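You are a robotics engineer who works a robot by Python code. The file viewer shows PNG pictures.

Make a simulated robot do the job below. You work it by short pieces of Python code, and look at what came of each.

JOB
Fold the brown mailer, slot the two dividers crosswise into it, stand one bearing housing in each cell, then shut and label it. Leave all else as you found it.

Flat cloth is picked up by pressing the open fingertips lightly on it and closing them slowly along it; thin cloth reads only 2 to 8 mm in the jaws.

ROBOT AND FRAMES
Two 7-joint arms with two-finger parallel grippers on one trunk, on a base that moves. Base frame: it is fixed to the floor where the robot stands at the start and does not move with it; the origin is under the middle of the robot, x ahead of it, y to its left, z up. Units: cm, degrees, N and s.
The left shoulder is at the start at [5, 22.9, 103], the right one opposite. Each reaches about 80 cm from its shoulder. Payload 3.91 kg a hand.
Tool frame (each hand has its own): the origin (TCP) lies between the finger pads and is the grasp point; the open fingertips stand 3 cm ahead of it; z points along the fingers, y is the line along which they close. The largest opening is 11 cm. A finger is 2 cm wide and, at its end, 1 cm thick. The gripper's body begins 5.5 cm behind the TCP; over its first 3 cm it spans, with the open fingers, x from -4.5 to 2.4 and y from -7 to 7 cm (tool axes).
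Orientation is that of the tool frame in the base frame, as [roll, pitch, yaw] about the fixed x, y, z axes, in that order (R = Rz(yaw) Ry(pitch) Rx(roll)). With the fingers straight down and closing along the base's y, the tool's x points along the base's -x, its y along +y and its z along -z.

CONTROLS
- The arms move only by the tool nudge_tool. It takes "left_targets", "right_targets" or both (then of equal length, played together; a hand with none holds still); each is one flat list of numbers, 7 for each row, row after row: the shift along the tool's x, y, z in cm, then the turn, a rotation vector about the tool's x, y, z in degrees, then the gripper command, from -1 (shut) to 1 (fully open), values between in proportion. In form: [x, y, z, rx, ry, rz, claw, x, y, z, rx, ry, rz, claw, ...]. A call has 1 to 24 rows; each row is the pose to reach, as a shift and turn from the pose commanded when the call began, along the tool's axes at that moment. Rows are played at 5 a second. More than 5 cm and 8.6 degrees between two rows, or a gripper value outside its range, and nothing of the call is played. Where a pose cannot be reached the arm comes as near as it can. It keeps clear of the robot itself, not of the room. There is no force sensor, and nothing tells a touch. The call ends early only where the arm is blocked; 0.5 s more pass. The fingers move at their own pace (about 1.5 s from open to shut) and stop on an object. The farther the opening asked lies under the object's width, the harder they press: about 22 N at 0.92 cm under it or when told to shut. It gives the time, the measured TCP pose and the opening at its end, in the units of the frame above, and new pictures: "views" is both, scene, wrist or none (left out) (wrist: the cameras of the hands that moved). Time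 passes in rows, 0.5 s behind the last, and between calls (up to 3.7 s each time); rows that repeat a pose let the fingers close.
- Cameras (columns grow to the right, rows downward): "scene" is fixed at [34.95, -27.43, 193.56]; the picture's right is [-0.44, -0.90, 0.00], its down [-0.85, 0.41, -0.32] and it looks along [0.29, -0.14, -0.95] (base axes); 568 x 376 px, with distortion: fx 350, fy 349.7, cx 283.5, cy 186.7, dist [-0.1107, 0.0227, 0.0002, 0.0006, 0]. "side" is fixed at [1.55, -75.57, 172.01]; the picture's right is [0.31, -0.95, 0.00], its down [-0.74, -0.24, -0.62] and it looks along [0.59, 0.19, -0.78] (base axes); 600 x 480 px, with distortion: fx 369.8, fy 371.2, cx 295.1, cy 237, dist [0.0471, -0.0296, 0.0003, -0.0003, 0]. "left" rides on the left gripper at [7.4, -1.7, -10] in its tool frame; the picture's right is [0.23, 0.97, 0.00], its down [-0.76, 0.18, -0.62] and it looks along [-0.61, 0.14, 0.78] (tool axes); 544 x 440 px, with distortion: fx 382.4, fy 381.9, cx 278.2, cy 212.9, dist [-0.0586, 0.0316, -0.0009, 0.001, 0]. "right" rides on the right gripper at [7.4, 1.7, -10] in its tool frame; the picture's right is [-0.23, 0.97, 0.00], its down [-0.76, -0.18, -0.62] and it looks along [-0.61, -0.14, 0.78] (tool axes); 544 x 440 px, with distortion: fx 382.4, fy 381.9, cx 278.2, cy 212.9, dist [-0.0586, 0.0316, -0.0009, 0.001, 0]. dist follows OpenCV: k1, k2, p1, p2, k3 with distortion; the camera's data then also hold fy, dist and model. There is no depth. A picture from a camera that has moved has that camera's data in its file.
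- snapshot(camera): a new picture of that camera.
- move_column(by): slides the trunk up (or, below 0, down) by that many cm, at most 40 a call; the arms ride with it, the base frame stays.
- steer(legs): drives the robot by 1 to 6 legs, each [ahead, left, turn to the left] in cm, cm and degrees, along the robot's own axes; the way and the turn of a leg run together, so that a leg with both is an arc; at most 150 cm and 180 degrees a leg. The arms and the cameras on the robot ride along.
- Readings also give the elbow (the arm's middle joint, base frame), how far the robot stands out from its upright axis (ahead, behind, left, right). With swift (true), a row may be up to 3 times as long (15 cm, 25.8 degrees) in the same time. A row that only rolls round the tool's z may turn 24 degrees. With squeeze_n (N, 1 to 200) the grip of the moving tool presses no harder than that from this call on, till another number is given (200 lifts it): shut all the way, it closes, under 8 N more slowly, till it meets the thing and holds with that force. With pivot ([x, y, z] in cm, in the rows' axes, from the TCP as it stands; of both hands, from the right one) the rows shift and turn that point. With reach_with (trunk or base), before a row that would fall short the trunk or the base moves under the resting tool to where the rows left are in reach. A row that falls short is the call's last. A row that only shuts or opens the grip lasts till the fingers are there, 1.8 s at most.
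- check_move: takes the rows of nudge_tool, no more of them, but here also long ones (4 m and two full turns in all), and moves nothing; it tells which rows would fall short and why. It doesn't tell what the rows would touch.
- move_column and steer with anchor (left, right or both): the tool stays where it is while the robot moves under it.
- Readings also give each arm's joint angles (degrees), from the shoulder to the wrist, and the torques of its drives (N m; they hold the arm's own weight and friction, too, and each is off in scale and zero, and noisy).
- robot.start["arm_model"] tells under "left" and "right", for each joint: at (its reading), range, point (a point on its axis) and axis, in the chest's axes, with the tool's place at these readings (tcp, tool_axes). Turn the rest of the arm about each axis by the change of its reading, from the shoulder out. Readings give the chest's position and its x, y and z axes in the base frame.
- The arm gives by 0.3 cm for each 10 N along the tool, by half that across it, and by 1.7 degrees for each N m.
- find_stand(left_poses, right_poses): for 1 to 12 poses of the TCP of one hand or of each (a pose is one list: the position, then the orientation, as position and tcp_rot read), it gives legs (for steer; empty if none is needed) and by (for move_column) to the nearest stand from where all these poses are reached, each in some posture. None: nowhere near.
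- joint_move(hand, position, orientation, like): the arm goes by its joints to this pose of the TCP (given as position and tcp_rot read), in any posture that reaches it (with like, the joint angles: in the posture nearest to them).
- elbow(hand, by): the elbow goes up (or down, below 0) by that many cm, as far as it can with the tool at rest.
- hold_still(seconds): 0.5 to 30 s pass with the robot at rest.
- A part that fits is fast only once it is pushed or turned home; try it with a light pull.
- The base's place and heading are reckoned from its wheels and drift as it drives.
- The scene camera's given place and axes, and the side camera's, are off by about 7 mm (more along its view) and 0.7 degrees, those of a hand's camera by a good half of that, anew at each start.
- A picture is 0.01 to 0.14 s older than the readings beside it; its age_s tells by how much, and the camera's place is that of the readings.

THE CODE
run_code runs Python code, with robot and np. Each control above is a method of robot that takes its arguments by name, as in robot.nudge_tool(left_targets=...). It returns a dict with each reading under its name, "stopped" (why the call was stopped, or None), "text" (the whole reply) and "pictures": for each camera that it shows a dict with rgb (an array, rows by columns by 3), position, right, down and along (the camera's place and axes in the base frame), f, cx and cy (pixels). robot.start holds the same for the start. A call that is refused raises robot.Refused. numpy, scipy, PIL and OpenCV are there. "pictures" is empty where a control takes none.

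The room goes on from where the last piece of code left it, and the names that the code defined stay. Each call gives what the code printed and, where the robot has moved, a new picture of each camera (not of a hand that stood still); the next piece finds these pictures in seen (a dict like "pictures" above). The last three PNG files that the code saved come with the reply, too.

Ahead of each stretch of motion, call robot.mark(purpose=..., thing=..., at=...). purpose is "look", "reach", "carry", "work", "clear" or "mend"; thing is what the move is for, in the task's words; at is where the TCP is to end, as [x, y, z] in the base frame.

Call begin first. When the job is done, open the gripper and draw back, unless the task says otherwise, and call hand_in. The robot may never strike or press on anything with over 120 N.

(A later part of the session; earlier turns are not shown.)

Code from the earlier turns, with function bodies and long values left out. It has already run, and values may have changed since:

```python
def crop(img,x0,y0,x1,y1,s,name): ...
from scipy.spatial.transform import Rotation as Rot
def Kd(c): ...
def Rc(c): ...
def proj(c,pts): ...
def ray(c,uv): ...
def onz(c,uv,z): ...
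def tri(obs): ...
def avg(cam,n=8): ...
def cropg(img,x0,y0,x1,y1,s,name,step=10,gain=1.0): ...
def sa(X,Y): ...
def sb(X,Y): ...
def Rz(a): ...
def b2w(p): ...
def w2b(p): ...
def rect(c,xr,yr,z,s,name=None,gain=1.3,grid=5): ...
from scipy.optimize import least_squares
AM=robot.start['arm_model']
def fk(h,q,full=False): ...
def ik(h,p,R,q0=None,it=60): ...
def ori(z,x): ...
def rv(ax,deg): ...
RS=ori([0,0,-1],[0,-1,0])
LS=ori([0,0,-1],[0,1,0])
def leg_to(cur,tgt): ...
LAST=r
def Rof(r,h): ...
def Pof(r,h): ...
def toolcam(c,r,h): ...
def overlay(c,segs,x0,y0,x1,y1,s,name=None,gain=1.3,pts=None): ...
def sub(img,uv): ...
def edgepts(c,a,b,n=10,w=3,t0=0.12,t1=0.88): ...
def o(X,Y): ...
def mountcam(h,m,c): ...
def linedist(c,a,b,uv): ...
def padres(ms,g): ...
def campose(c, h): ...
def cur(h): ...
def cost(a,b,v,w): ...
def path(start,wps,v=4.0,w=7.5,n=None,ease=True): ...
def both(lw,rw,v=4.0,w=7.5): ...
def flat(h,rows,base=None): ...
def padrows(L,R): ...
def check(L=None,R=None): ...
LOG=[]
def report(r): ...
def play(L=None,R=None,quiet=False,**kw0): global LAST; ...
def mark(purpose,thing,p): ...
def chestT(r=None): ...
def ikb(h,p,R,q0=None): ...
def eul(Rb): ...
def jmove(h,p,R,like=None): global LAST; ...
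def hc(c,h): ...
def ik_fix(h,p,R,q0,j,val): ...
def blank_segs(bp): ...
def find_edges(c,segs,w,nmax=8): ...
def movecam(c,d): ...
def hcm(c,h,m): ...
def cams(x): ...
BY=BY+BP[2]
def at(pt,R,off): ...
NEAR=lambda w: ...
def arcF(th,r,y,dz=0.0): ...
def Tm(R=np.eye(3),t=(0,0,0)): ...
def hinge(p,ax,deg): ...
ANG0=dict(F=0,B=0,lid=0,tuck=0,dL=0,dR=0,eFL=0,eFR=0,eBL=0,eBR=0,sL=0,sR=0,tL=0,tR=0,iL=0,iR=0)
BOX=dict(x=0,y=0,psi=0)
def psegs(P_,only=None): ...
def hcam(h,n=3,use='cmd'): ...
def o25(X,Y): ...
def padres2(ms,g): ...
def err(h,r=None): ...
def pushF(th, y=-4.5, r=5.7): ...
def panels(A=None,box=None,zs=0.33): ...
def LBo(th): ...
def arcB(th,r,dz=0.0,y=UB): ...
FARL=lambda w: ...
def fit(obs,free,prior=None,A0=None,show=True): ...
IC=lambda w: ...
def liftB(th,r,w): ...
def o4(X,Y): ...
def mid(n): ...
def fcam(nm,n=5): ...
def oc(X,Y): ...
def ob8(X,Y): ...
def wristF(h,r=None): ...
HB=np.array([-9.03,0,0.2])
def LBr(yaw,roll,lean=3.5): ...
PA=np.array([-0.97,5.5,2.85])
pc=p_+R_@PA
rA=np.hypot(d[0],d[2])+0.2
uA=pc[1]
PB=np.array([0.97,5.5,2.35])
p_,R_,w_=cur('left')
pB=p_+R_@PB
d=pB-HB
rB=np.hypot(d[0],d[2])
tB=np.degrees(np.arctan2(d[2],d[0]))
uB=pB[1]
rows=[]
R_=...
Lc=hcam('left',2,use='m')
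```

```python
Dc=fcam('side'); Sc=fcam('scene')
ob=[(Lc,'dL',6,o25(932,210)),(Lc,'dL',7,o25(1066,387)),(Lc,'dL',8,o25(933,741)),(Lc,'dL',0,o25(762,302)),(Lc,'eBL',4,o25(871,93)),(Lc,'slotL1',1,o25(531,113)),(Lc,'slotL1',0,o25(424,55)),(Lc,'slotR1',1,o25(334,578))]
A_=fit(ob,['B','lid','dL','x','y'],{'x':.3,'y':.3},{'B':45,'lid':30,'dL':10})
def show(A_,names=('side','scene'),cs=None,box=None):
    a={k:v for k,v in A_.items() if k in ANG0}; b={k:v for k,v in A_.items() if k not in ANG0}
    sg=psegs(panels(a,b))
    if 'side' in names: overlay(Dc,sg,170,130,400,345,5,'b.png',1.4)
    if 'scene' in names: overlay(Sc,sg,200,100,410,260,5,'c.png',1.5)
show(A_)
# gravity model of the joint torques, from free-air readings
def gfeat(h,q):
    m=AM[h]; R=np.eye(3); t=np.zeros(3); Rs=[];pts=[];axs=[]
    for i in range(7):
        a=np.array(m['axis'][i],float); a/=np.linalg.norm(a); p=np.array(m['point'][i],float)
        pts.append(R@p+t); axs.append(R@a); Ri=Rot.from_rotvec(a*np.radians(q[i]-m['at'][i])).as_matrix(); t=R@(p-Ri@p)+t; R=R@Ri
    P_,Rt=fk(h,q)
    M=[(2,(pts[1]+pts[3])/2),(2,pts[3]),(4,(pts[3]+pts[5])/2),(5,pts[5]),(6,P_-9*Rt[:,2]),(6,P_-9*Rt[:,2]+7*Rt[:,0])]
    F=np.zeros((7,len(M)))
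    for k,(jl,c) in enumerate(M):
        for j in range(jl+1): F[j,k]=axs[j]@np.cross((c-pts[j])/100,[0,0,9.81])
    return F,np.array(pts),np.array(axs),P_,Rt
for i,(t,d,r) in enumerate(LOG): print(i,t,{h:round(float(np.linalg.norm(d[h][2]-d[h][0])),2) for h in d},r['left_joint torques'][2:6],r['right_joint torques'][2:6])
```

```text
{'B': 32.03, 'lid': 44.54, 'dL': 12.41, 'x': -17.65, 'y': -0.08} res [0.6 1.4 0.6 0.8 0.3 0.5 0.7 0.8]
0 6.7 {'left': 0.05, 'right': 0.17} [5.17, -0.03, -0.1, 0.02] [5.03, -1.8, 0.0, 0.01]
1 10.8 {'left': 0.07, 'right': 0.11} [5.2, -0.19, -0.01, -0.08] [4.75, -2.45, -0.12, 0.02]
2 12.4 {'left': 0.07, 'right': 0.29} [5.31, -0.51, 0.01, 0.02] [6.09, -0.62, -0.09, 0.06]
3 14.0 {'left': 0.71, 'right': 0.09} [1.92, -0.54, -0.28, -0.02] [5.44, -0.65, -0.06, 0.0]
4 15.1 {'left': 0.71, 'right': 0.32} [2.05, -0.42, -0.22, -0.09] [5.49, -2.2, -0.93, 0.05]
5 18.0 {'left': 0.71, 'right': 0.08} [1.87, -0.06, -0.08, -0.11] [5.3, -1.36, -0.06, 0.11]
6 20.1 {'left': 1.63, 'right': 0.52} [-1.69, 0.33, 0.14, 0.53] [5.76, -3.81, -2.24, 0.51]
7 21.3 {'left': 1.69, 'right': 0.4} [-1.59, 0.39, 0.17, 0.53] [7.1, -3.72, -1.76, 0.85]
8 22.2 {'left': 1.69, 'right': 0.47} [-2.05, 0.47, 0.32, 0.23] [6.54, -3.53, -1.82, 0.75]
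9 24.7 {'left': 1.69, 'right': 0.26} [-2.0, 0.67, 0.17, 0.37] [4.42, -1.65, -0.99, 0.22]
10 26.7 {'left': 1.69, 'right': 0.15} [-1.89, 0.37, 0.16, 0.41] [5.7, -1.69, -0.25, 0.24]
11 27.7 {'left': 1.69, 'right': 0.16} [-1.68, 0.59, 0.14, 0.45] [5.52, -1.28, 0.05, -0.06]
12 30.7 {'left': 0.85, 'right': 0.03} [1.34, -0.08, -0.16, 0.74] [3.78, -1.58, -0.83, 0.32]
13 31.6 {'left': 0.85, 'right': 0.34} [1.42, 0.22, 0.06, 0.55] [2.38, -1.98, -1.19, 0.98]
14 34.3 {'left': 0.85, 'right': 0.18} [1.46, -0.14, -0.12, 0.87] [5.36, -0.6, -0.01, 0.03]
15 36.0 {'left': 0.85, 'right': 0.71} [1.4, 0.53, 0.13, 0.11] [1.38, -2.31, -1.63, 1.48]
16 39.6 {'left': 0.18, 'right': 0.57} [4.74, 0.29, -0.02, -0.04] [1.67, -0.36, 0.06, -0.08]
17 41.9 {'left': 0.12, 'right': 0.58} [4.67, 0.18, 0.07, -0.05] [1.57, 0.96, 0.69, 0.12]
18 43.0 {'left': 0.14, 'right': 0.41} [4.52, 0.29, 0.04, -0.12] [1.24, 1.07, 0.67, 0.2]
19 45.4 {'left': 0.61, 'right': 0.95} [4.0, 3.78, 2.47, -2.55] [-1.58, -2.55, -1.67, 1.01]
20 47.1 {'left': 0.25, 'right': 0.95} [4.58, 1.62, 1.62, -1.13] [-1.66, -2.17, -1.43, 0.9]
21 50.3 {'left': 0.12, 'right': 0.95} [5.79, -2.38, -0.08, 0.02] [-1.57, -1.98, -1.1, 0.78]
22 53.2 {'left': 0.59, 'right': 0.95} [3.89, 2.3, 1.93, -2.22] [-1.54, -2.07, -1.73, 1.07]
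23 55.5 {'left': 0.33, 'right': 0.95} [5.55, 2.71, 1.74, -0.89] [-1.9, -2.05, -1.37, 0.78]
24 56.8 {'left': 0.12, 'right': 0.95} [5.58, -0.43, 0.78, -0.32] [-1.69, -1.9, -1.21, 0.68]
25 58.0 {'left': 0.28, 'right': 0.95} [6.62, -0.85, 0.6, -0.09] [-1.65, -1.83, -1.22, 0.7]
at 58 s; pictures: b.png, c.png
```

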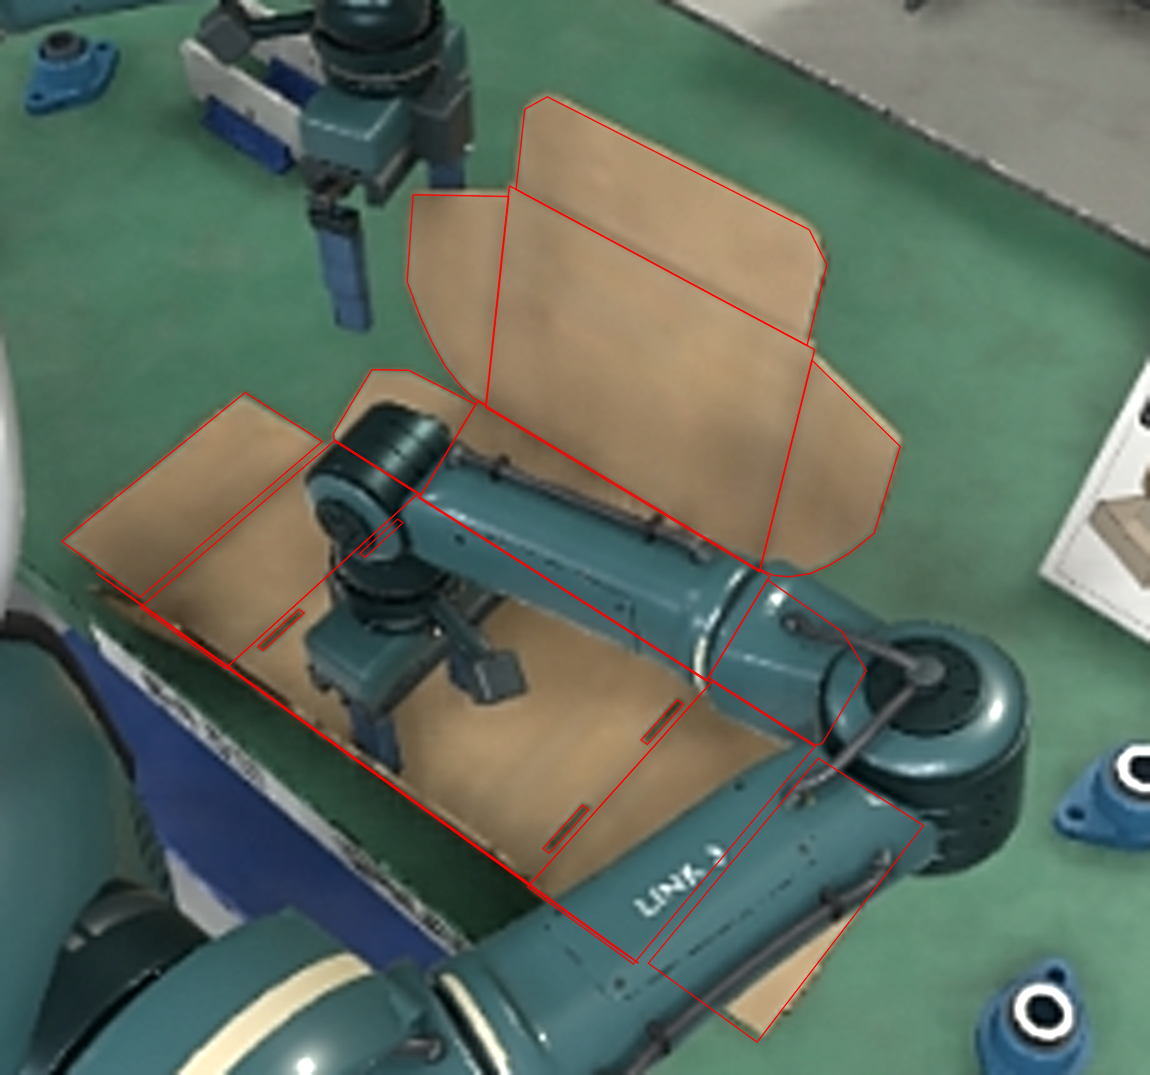

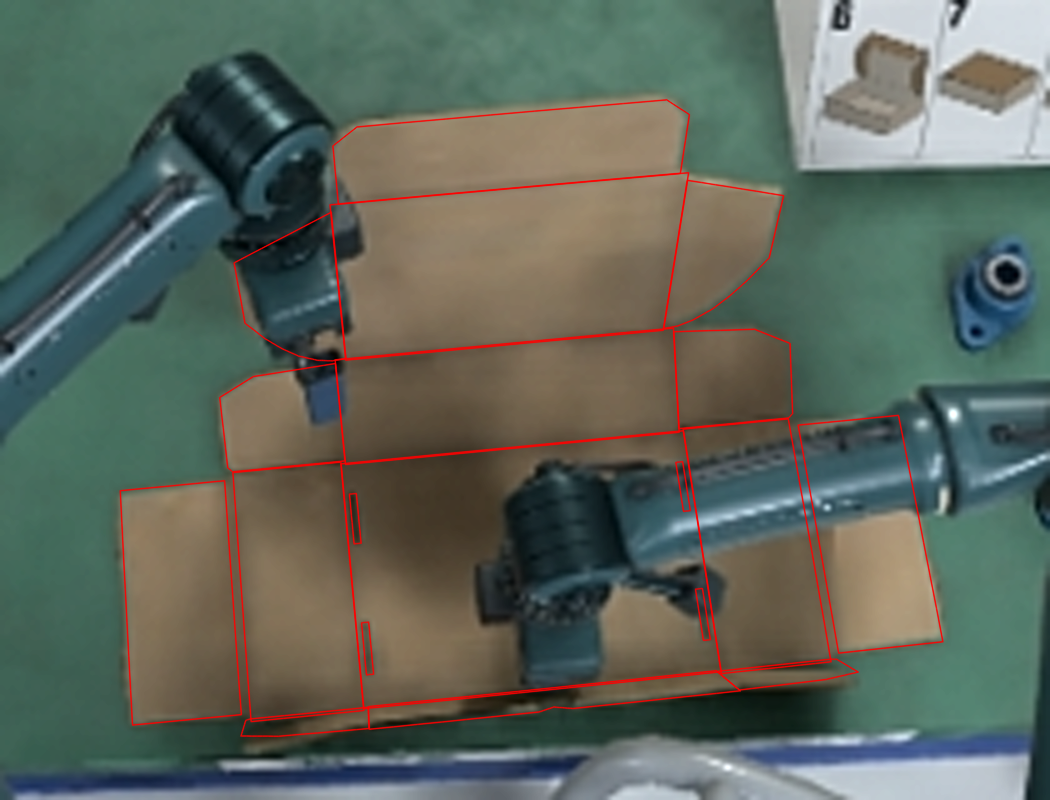

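```python
FREE={'left':[0,1,2,16,17,18,21],'right':[0,1,2,3,5,11,14]}
GM={}
def fitgrav(h,idx):
    rs=[robot.start]+[LOG[i][2] for i in idx]
    Fs=[gfeat(h,r[h+'_joint angles'])[0] for r in rs]; T=np.array([r[h+'_joint torques'] for r in rs])
    sig=np.array([.5,.5,.15,.35,.07,.07,.05])
    def model(x,F): return x[6:13]*(F@x[:6])+x[13:20]
    def f(x): return np.r_[np.concatenate([(model(x,F)-t)/sig for F,t in zip(Fs,T)]),(x[:6]-[1,1,.7,.7,.9,.05])/.7,(x[6:13]-1)/.05,x[13:20]/(sig*.7)]
    s=least_squares(f,np.r_[1,1,.7,.7,.9,.05,np.ones(7),np.zeros(7)]); GM[h]=s.x
    print(h,s.x.round(2),np.sqrt(np.mean(s.fun[:-20]**2)).round(2))
for h in FREE: fitgrav(h,FREE[h])
def force(h,r=None,pt=(0,0,3)):
    """force on the hand (box axes) if it acts at tool point pt"""
    r=r or LAST; F,pts,axs,P_,Rt=gfeat(h,r[h+'_joint angles']); x=GM[h]
    dt=(np.array(r[h+'_joint torques'])-x[13:20])/x[6:13]-F@x[:6]
    c=P_+Rt@np.array(pt,float); J=np.cross(axs,(c-pts)/100); sig=np.array([.5,.5,.15,.35,.07,.07,.05])
    f=-np.linalg.lstsq(J/sig[:,None],dt/sig,rcond=None)[0]
    return (Rz(BY).T@np.array(r['chest axes']).T@f).round(1)
for i,th in ((4,0),(6,0),(7,13),(8,32),(9,107),(10,68),(12,127),(13,140),(15,144)):
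    f_=force('right',LOG[i][2],(0,5,3)); t=np.radians(th); print('front',th,f_,'normal',round(-(f_[0]*np.sin(t)+f_[2]*np.cos(t)),1))
for i,B,dl in ((20,13.3,14.6),(23,6.6,14.3),(24,24.1,21.8),(25,32,44.5)):
    f_=-force('left',LOG[i][2],(0,5.5,2.6)); hb=7.25*np.array([np.cos(np.radians(B)),np.sin(np.radians(B))]); tl=np.radians(B+dl); lv=13.8*np.array([np.cos(tl),np.sin(tl)])
    cr=lambda a,f:(a[0]*f[2]-a[1]*f[0])/100
    print('back',B,dl,f_,'M_B',round(cr(hb+lv,f_),2),'M_lid',round(cr(lv,f_),2))
print('holder',force('right'))
```

```text
left [ 1.17  1.33  0.33  0.68  0.98  0.07  0.99  1.    1.    1.01  1.    1.
  1.   -0.04 -0.25 -0.02 -0.13 -0.03  0.02 -0.01] 0.64
right [ 1.26  1.53  0.47  0.56  0.92  0.02  0.98  1.06  0.95  1.01  1.    1.
  1.    0.11  0.64 -0.05 -0.22 -0.02  0.02 -0.02] 1.01
front 0 [-3.9  0.6  0.9] normal -0.9
front 0 [-9.9  0.3  1.7] normal -1.7
front 13 [-9.  -1.6 -2.4] normal 4.4
front 32 [-8.9 -0.9 -1.3] normal 5.8
front 107 [-3.6  1.4  2. ] normal 4.0
front 68 [-1.3 -0.6 -0.1] normal 1.2
front 127 [-3.1  1.1  3.8] normal 4.8
front 140 [-5.1 -0.1  9.9] normal 10.9
front 144 [-7.3 -0.4 13.9] normal 15.5
back 13.3 14.6 [-7.9 -3.5 -1.3] M_B 0.39 M_lid 0.35
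back 6.6 14.3 [-9.1 -2.4 -0.3] M_B 0.46 M_lid 0.41
back 24.1 21.8 [-3.2 -1.5 -0.2] M_B 0.38 M_lid 0.3
back 32 44.5 [-2.4 -1.7  1.3] M_B 0.54 M_lid 0.36
holder [-5.3 -3.8 28.5]
at 58 s; pictures: none, as the robot has not moved
```

```python
PB=np.array([0.5,5.5,2.5])
p_,R_,w_=cur('left'); pB=p_+R_@PB; d=pB-HB; rB=np.hypot(d[0],d[2]); tB=np.degrees(np.arctan2(d[2],d[0])); uB=pB[1]; print(pB,rB,tB)
rows=[]
for th,yaw,dr in ((69,14,0.25),(76,12,0.35),(84,10,0.35),(91,9,0.35),(97,8,0.35),(100,8,0.35)):
    R_=LBr(yaw,0); rows.append((at(arcB(th,rB+dr,0,uB),R_,PB),R_,11))
check(rows)
mark('work','brown mailer back wall',rows[-1][0]); r=play(rows); print(force('left',pt=PB))
Lc=hcam('left',2,use='m'); Dc=fcam('side'); Sc=fcam('scene')
A_=dict(B=73,lid=38,dL=8,x=-17.65); show(A_); overlay(Lc,psegs(panels(A_,{'x':-17.65})),0,0,544,330,2.5,'a.png')
```

```text
[-1.03830407 15.67079871 17.49307341] 19.05039611218001 65.19679412469867
6 rows: every row is in reach
left at [-17.64  14.41  22.24] err [-0.03 -0.02  0.1 ] rot err [-0.3 -0.3 -0. ] w 11.01 q [111.1, 39.0, -84.5, 108.6, 115.3, -102.3, -8.8] tq [10.11, -0.43, 5.17, -1.68, 0.31, -0.35, -0.02] elbow [-27.  42.  34.]
right at [-21.84  -0.37   3.29] err [-0.04  0.13  0.94] rot err [0.1 0.  0.3] w 6.01 q [91.9, 19.5, -96.8, 115.7, 89.1, -83.5, 6.1] tq [5.34, 0.47, -1.86, -2.18, -1.21, 0.6, 0.13] elbow [-20. -30.  26.]
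clock 59.7 chest [-55.6   0.9  24.8] stopped: None
[ 1.5 -0.9  0.8]
at 60 s; pictures: scene, left, side, b.png, c.png, a.png
```

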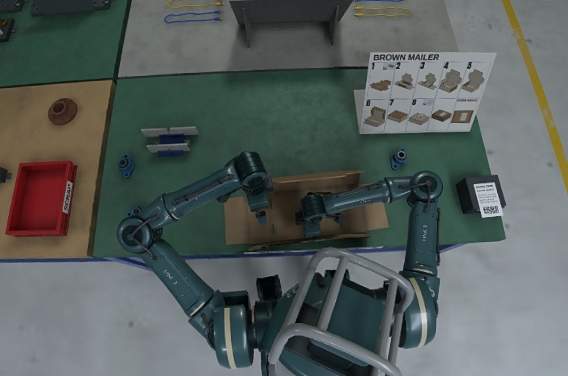

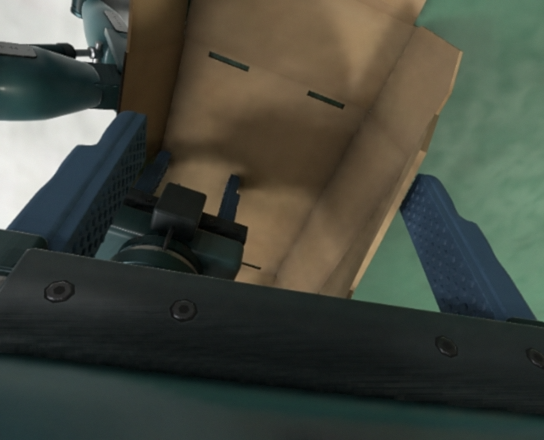

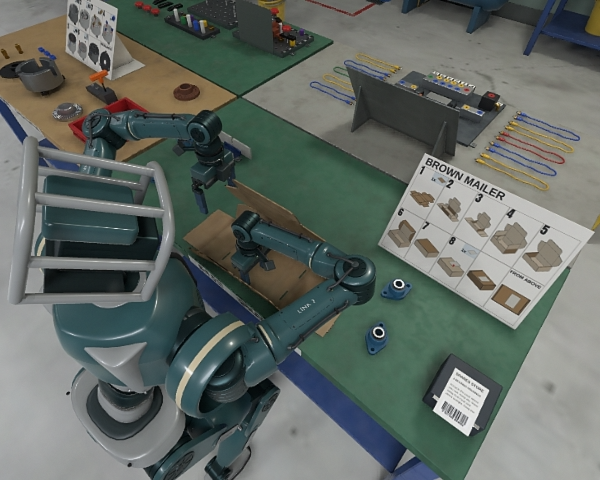

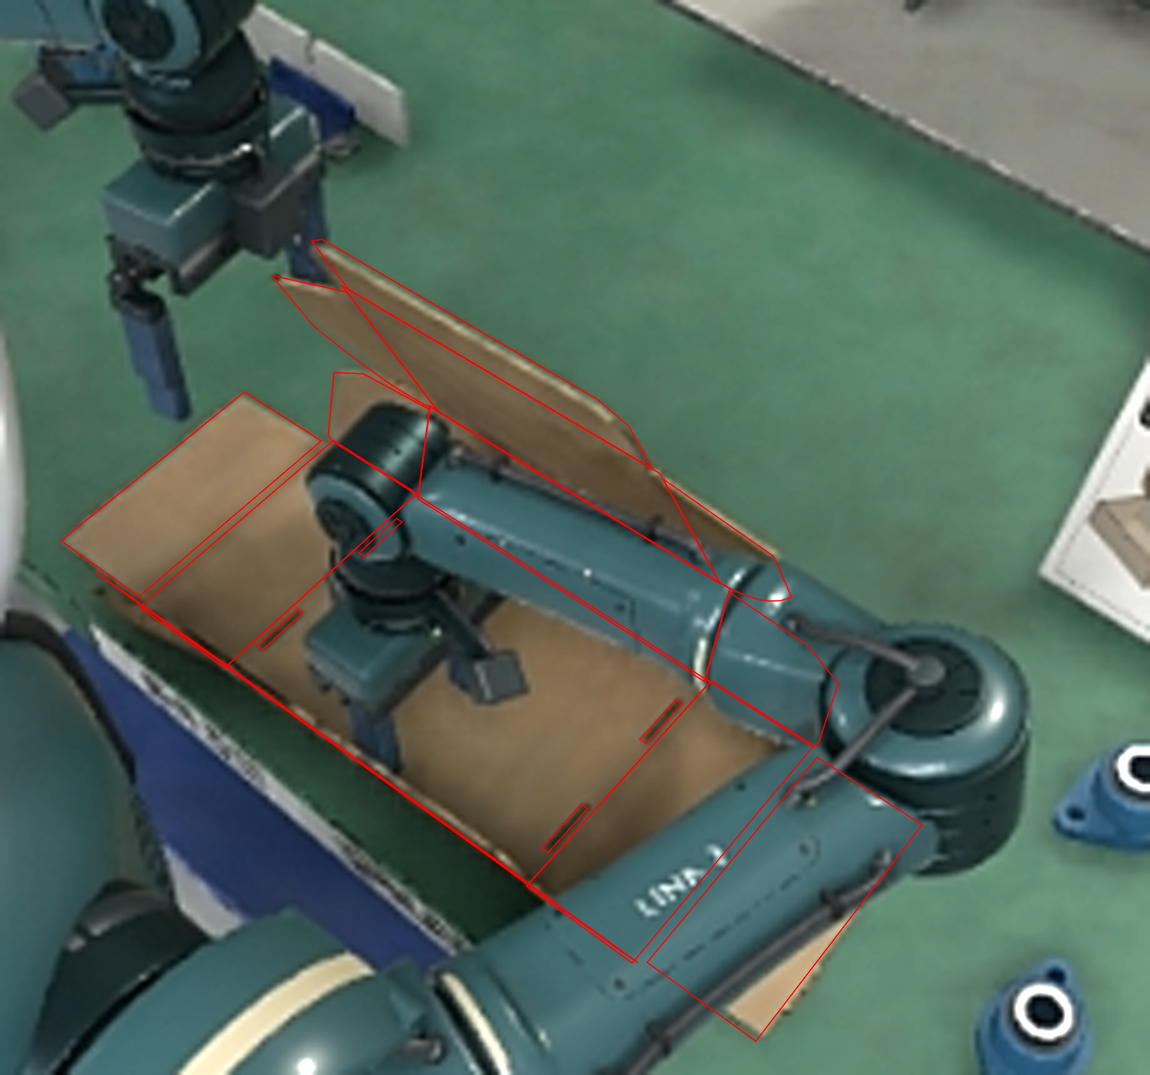

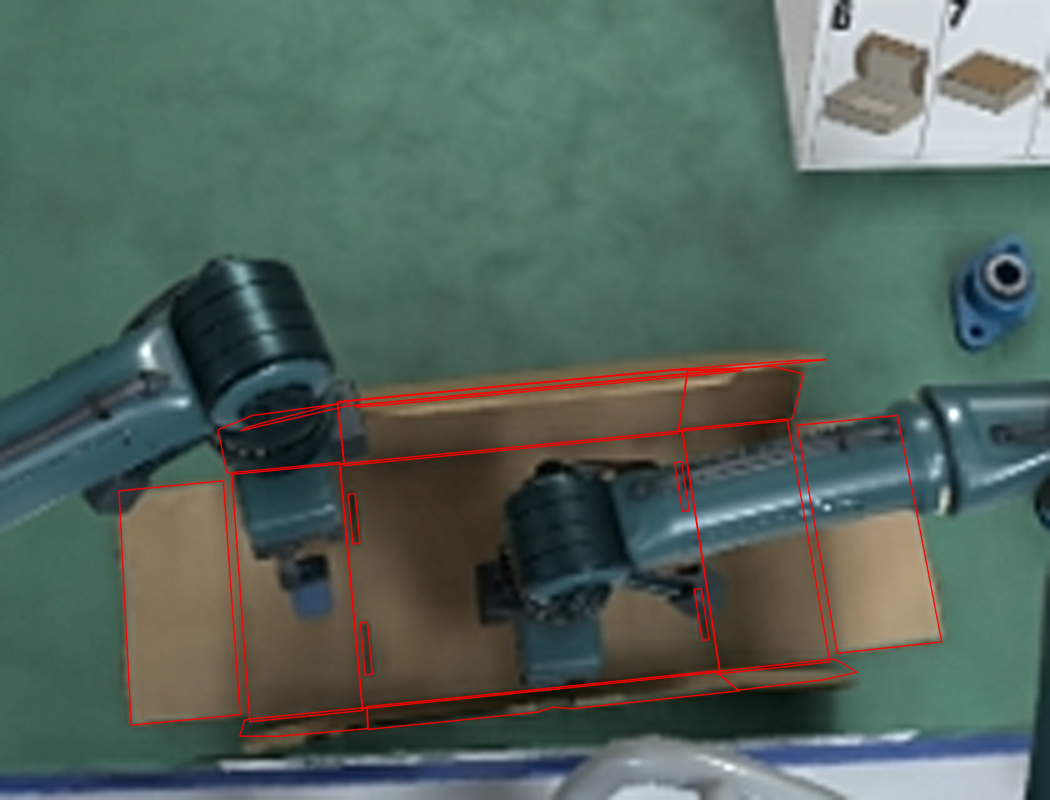

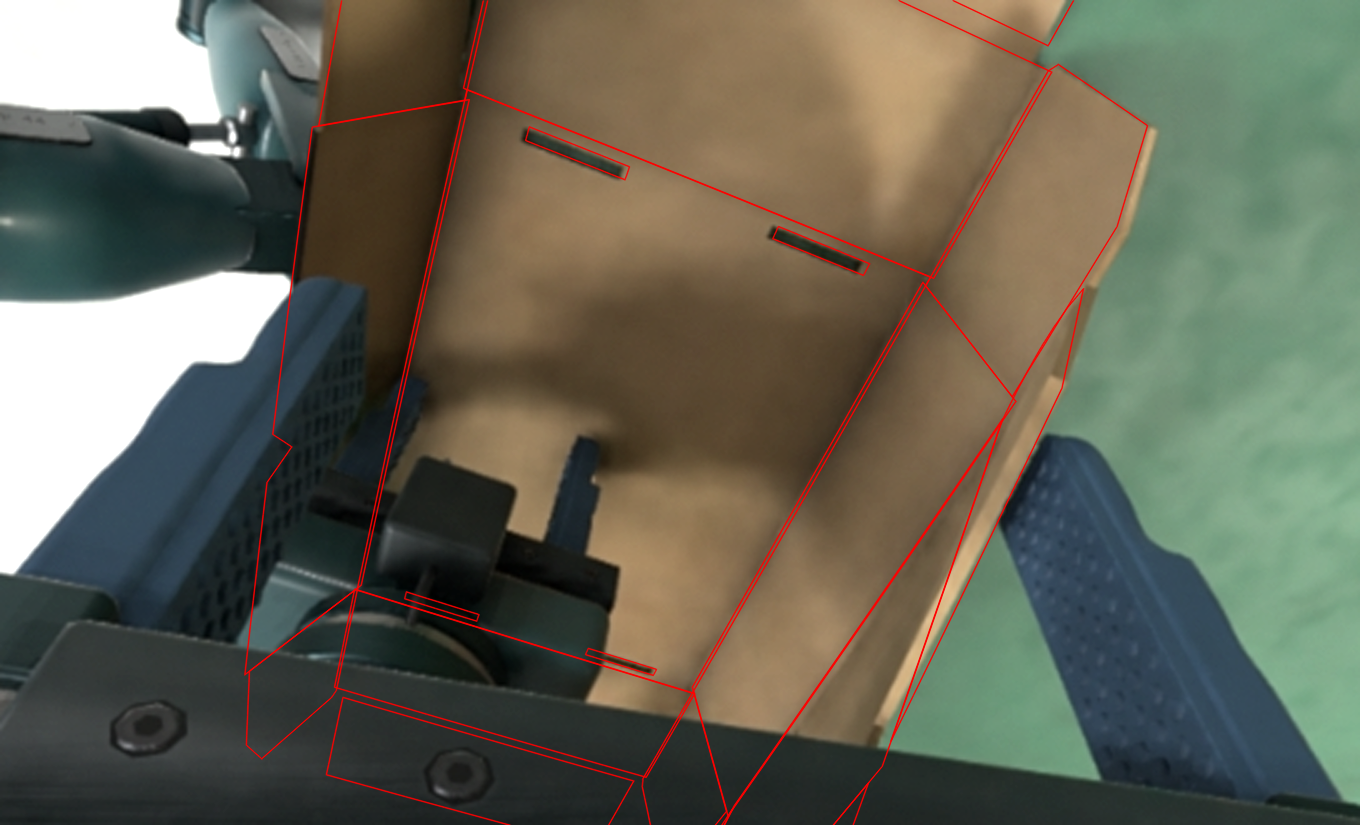

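```python
rows=[]
for th,yaw,dr in ((96,8,0.35),(86,9,0.45),(75,11,0.55),(64,13,0.7),(53,14,0.8),(43,15,0.95),(37,15,1.1),(35,15,1.2)):
    R_=LBr(yaw,0); rows.append((at(arcB(th,rB+dr,0,uB),R_,PB),R_,11))
mark('clear','brown mailer back wall',rows[-1][0]); r=play(rows); print(force('left',pt=PB))
Lc=hcam('left',2); Dc=fcam('side'); Sc=fcam('scene')
A_=dict(B=30,lid=19,dL=2,x=-17.65); show(A_); overlay(Lc,psegs(panels(A_,{'x':-17.65})),0,0,544,330,2.5,'a.png')
```

```text
left at [ 2.59 13.66 14.76] err [ 0.06 -0.15  0.11] rot err [-0.   0.1  0.1] w 10.95 q [100.4, 16.9, -92.6, 55.2, 101.0, -98.2, -36.3] tq [15.47, 0.3, 5.19, -0.56, -0.03, -0.02, -0.02] elbow [-21.  31.  30.]
right at [-21.83  -0.35   3.29] err [-0.03  0.15  0.94] rot err [0.1 0.  0.3] w 6.01 q [92.0, 19.5, -96.8, 115.7, 89.1, -83.6, 6.1] tq [4.94, 0.65, -1.55, -2.02, -1.12, 0.62, 0.1] elbow [-20. -30.  26.]
clock 61.7 chest [-55.5   0.9  24.8] stopped: None
[-0.2  0.  -0.2]
at 62 s; pictures: scene, left, side, b.png, c.png, a.png
```

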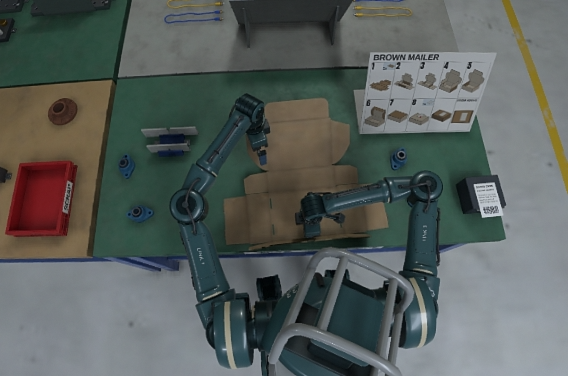

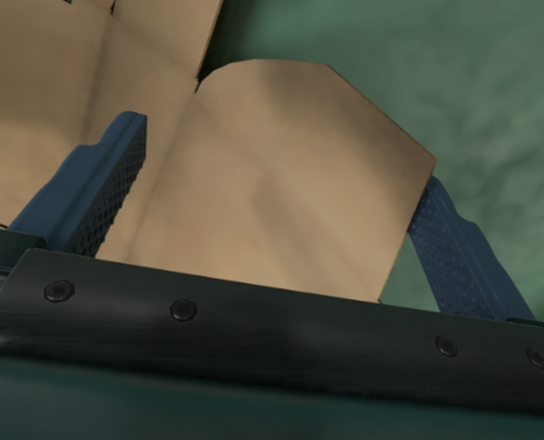

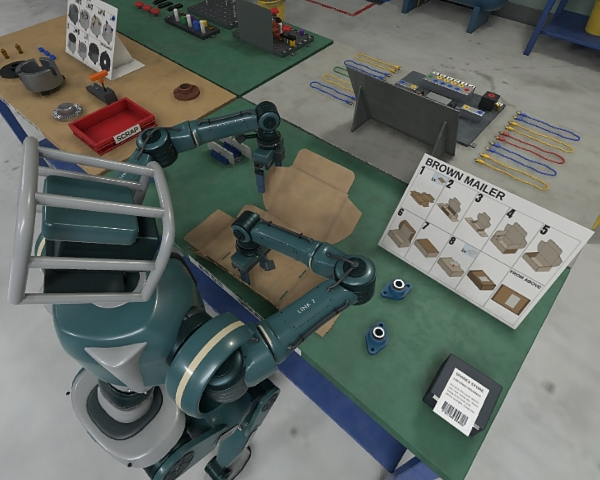

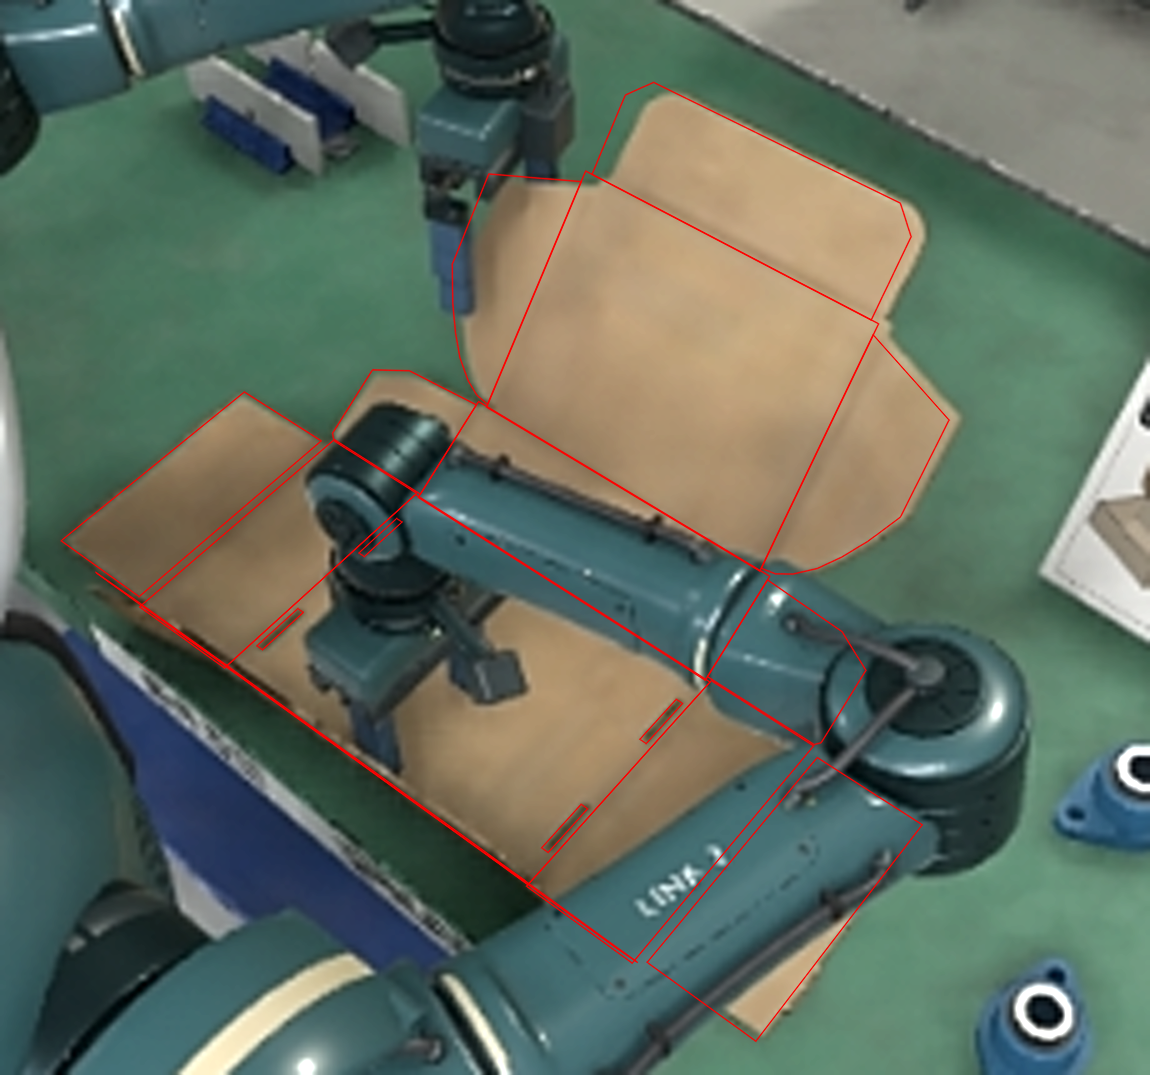

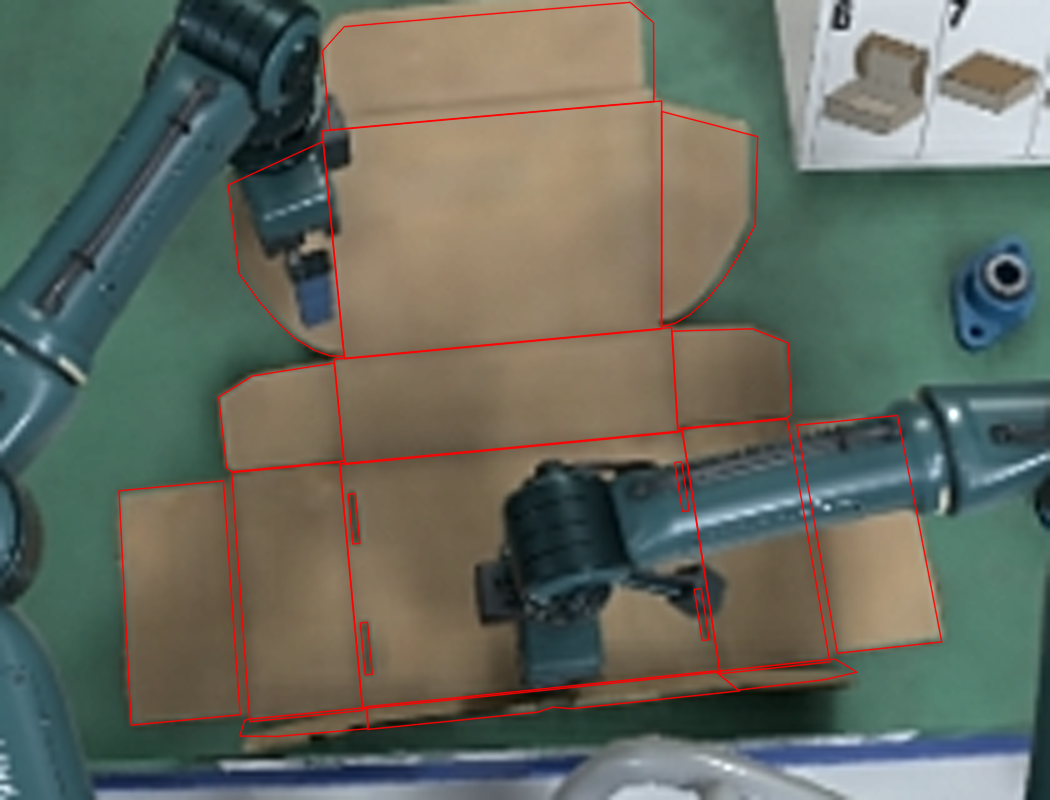

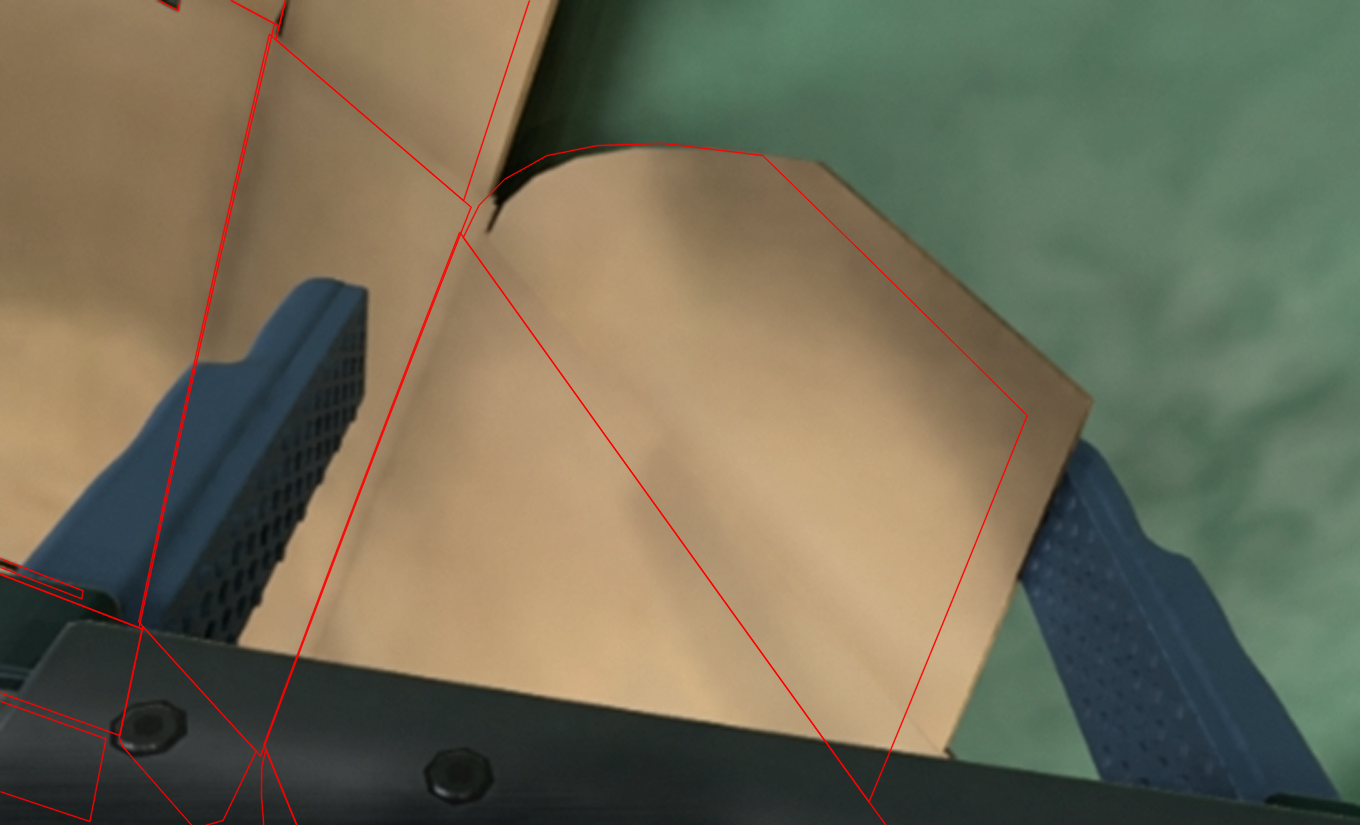

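```python
A_=fit([(Lc,'dL',6,o25(820,163)),(Lc,'dL',7,o25(1090,401)),(Lc,'dL',8,o25(945,749)),(Lc,'dL',0,o25(487,232)),(Lc,'slotL1',1,o25(178,11))],['B','lid','dL','x','y'],{'x':.2,'y':.2},{'B':26,'lid':17,'dL':2,'x':-17.65})
BOX.update(x=-17.6); HB=np.array([-9.15,0,0.2])
def chain(B,dl,s,y):
    b=np.radians(B);t=np.radians(B+dl); return HB+[7.25*np.cos(b)+s*np.cos(t)+0.15*np.sin(t),y,7.25*np.sin(b)+s*np.sin(t)-0.15*np.cos(t)]
PC=np.array([0,5.5,-2.5]); PT=np.array([0.5,5.5,3])
R_=LBr(14,10,2); e0=chain(A_['B'],A_['lid'],13.7,15.55)
L1=path('left',[(at(e0+[0.5,0,0],R_,PC),R_,11)],n=9); print(cur('left')[0],L1[-1][0],e0)
R1=path('right',[([-21,-2,4.6],RS,6),([-18,-14,5],RS,8),([-17.6,-24.3,4.6],RS,9)],n=8,v=5)+[([-17.6,-24.6,3.2],RS,9),([-17.6,-24.6,2.5],RS,9)]
L2_=[]
for B,dl,yaw in ((29,18,14),(37,21,13),(46,24,12),(55,27,10),(62,28,8)):
    R_=LBr(yaw,10,0); L2_.append((at(chain(B,dl,13.7,15.55),R_,PC),R_,11))
for B,dl,yaw in ((73,30,7),(85,31,6),(97,31,5),(109,31,4),(120,31,4),(129,31,4),(134,31,4)):
    R_=LBr(yaw,10,0); L2_.append((at(chain(B,dl,8.2,15.1),R_,PT),R_,11))
print(np.round([r_[0] for r_ in L2_],1))
check(L1+[L1[-1]]+L2_,R1)
```

```text
{'B': 25.2, 'lid': 16.82, 'dL': 0.93, 'x': -17.56, 'y': 0.07} res [0.2 0.3 1.3 1.1 1.7]
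[ 2.53230081 13.80648748 14.646254  ] [ 2.87656492 13.7782282  10.07753344] [ 7.6882882 15.55      12.3461058]
[[  1.4  13.8  11.2]
 [ -1.2  13.9  13.6]
 [ -4.6  14.   15.8]
 [ -8.3  14.2  17.2]
 [-11.   14.4  17.8]
 [-14.2  14.5  18.2]
 [-17.5  14.6  17.9]
 [-20.4  14.6  17. ]
 [-23.2  14.7  15.5]
 [-25.4  14.7  13.6]
 [-26.9  14.7  11.8]
 [-27.6  14.7  10.7]]
22 rows: every row is in reach
at 62 s; pictures: scene, side
```

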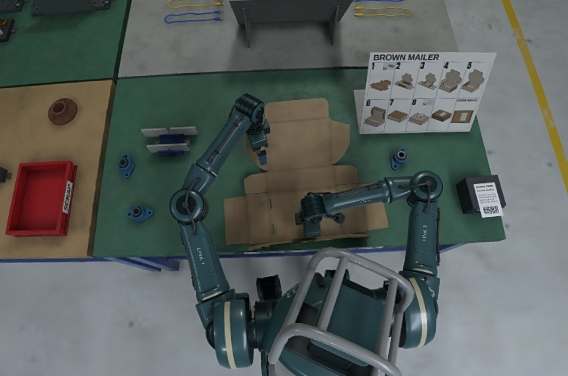

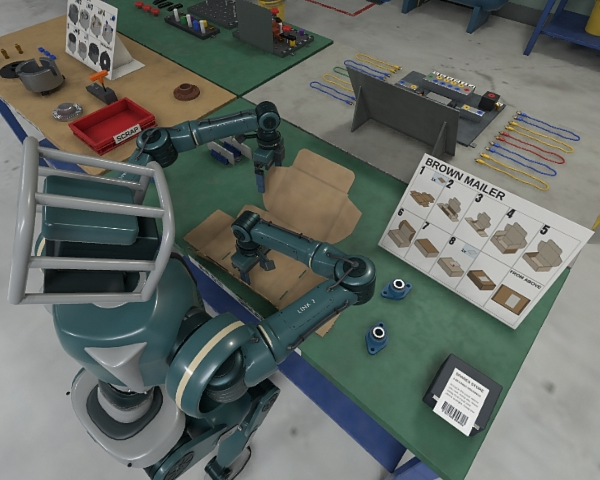

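```python
L1=[(at(e0+[0.55,0,4.4],LBr(15,1,3),PC),LBr(15,1,3),11)]; L1+=path(L1[0],[(at(e0+[0.5,0,0],LBr(14,10,2),PC),LBr(14,10,2),11)],n=7)
mark('reach','brown mailer side panel',[-17.6,-24.6,2.5]); play(L1,R1); print('hold',force('right'))
mark('work','brown mailer back wall',L2_[-1][0]); play(L2_); print(force('left',pt=PT),'hold',force('right'))
Lc=hcam('left',2); Dc=fcam('side'); Sc=fcam('scene')
A_=dict(B=134,lid=31,dL=7); show(A_); overlay(Lc,psegs(panels(A_)),0,0,544,330,2.5,'a.png')
```

```text
left at [ 3.09 13.76 10.22] err [ 0.21 -0.02  0.14] rot err [ 0.1  0.1 -0.1] w 10.95 q [93.5, 23.6, -89.6, 63.2, 99.6, -86.4, -36.3] tq [16.33, -0.74, 5.82, -0.98, 0.11, -0.02, 0.02] elbow [-21.  35.  27.]
right at [-17.49 -24.57   3.25] err [0.11 0.03 0.75] rot err [ 0.  0. -0.] w 9.3 q [90.3, 64.1, -96.6, 121.7, 86.8, -84.6, -32.0] tq [4.52, -0.53, 0.52, -0.42, -0.37, 0.5, -0.03] elbow [-35. -49.  25.]
clock 64.8 chest [-55.6   0.9  25.3] stopped: None
hold [-2.6 -1.  18.7]
left at [-27.6   14.55  10.72] err [-0.04 -0.19 -0.  ] rot err [-0.1 -0.1 -0. ] w 10.94 q [96.3, 53.9, -86.2, 141.6, 99.0, -82.6, 1.7] tq [7.6, -0.1, 4.2, -1.51, 0.05, -0.04, -0.04] elbow [-31.  48.  28.]
right at [-17.51 -24.54   3.25] err [0.09 0.06 0.75] rot err [-0.2 -0.   0.5] w 9.25 q [90.2, 64.0, -96.7, 121.7, 86.7, -84.5, -32.3] tq [3.98, -0.2, 0.55, -1.0, -0.38, 0.48, 0.15] elbow [-35. -49.  25.]
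clock 67.8 chest [-55.6   0.9  25.4] stopped: None
[-0.2 -0.6  1.1] hold [-2.7 -0.9 18.8]
at 68 s; pictures: scene, right, left, side, b.png, c.png, a.png
```

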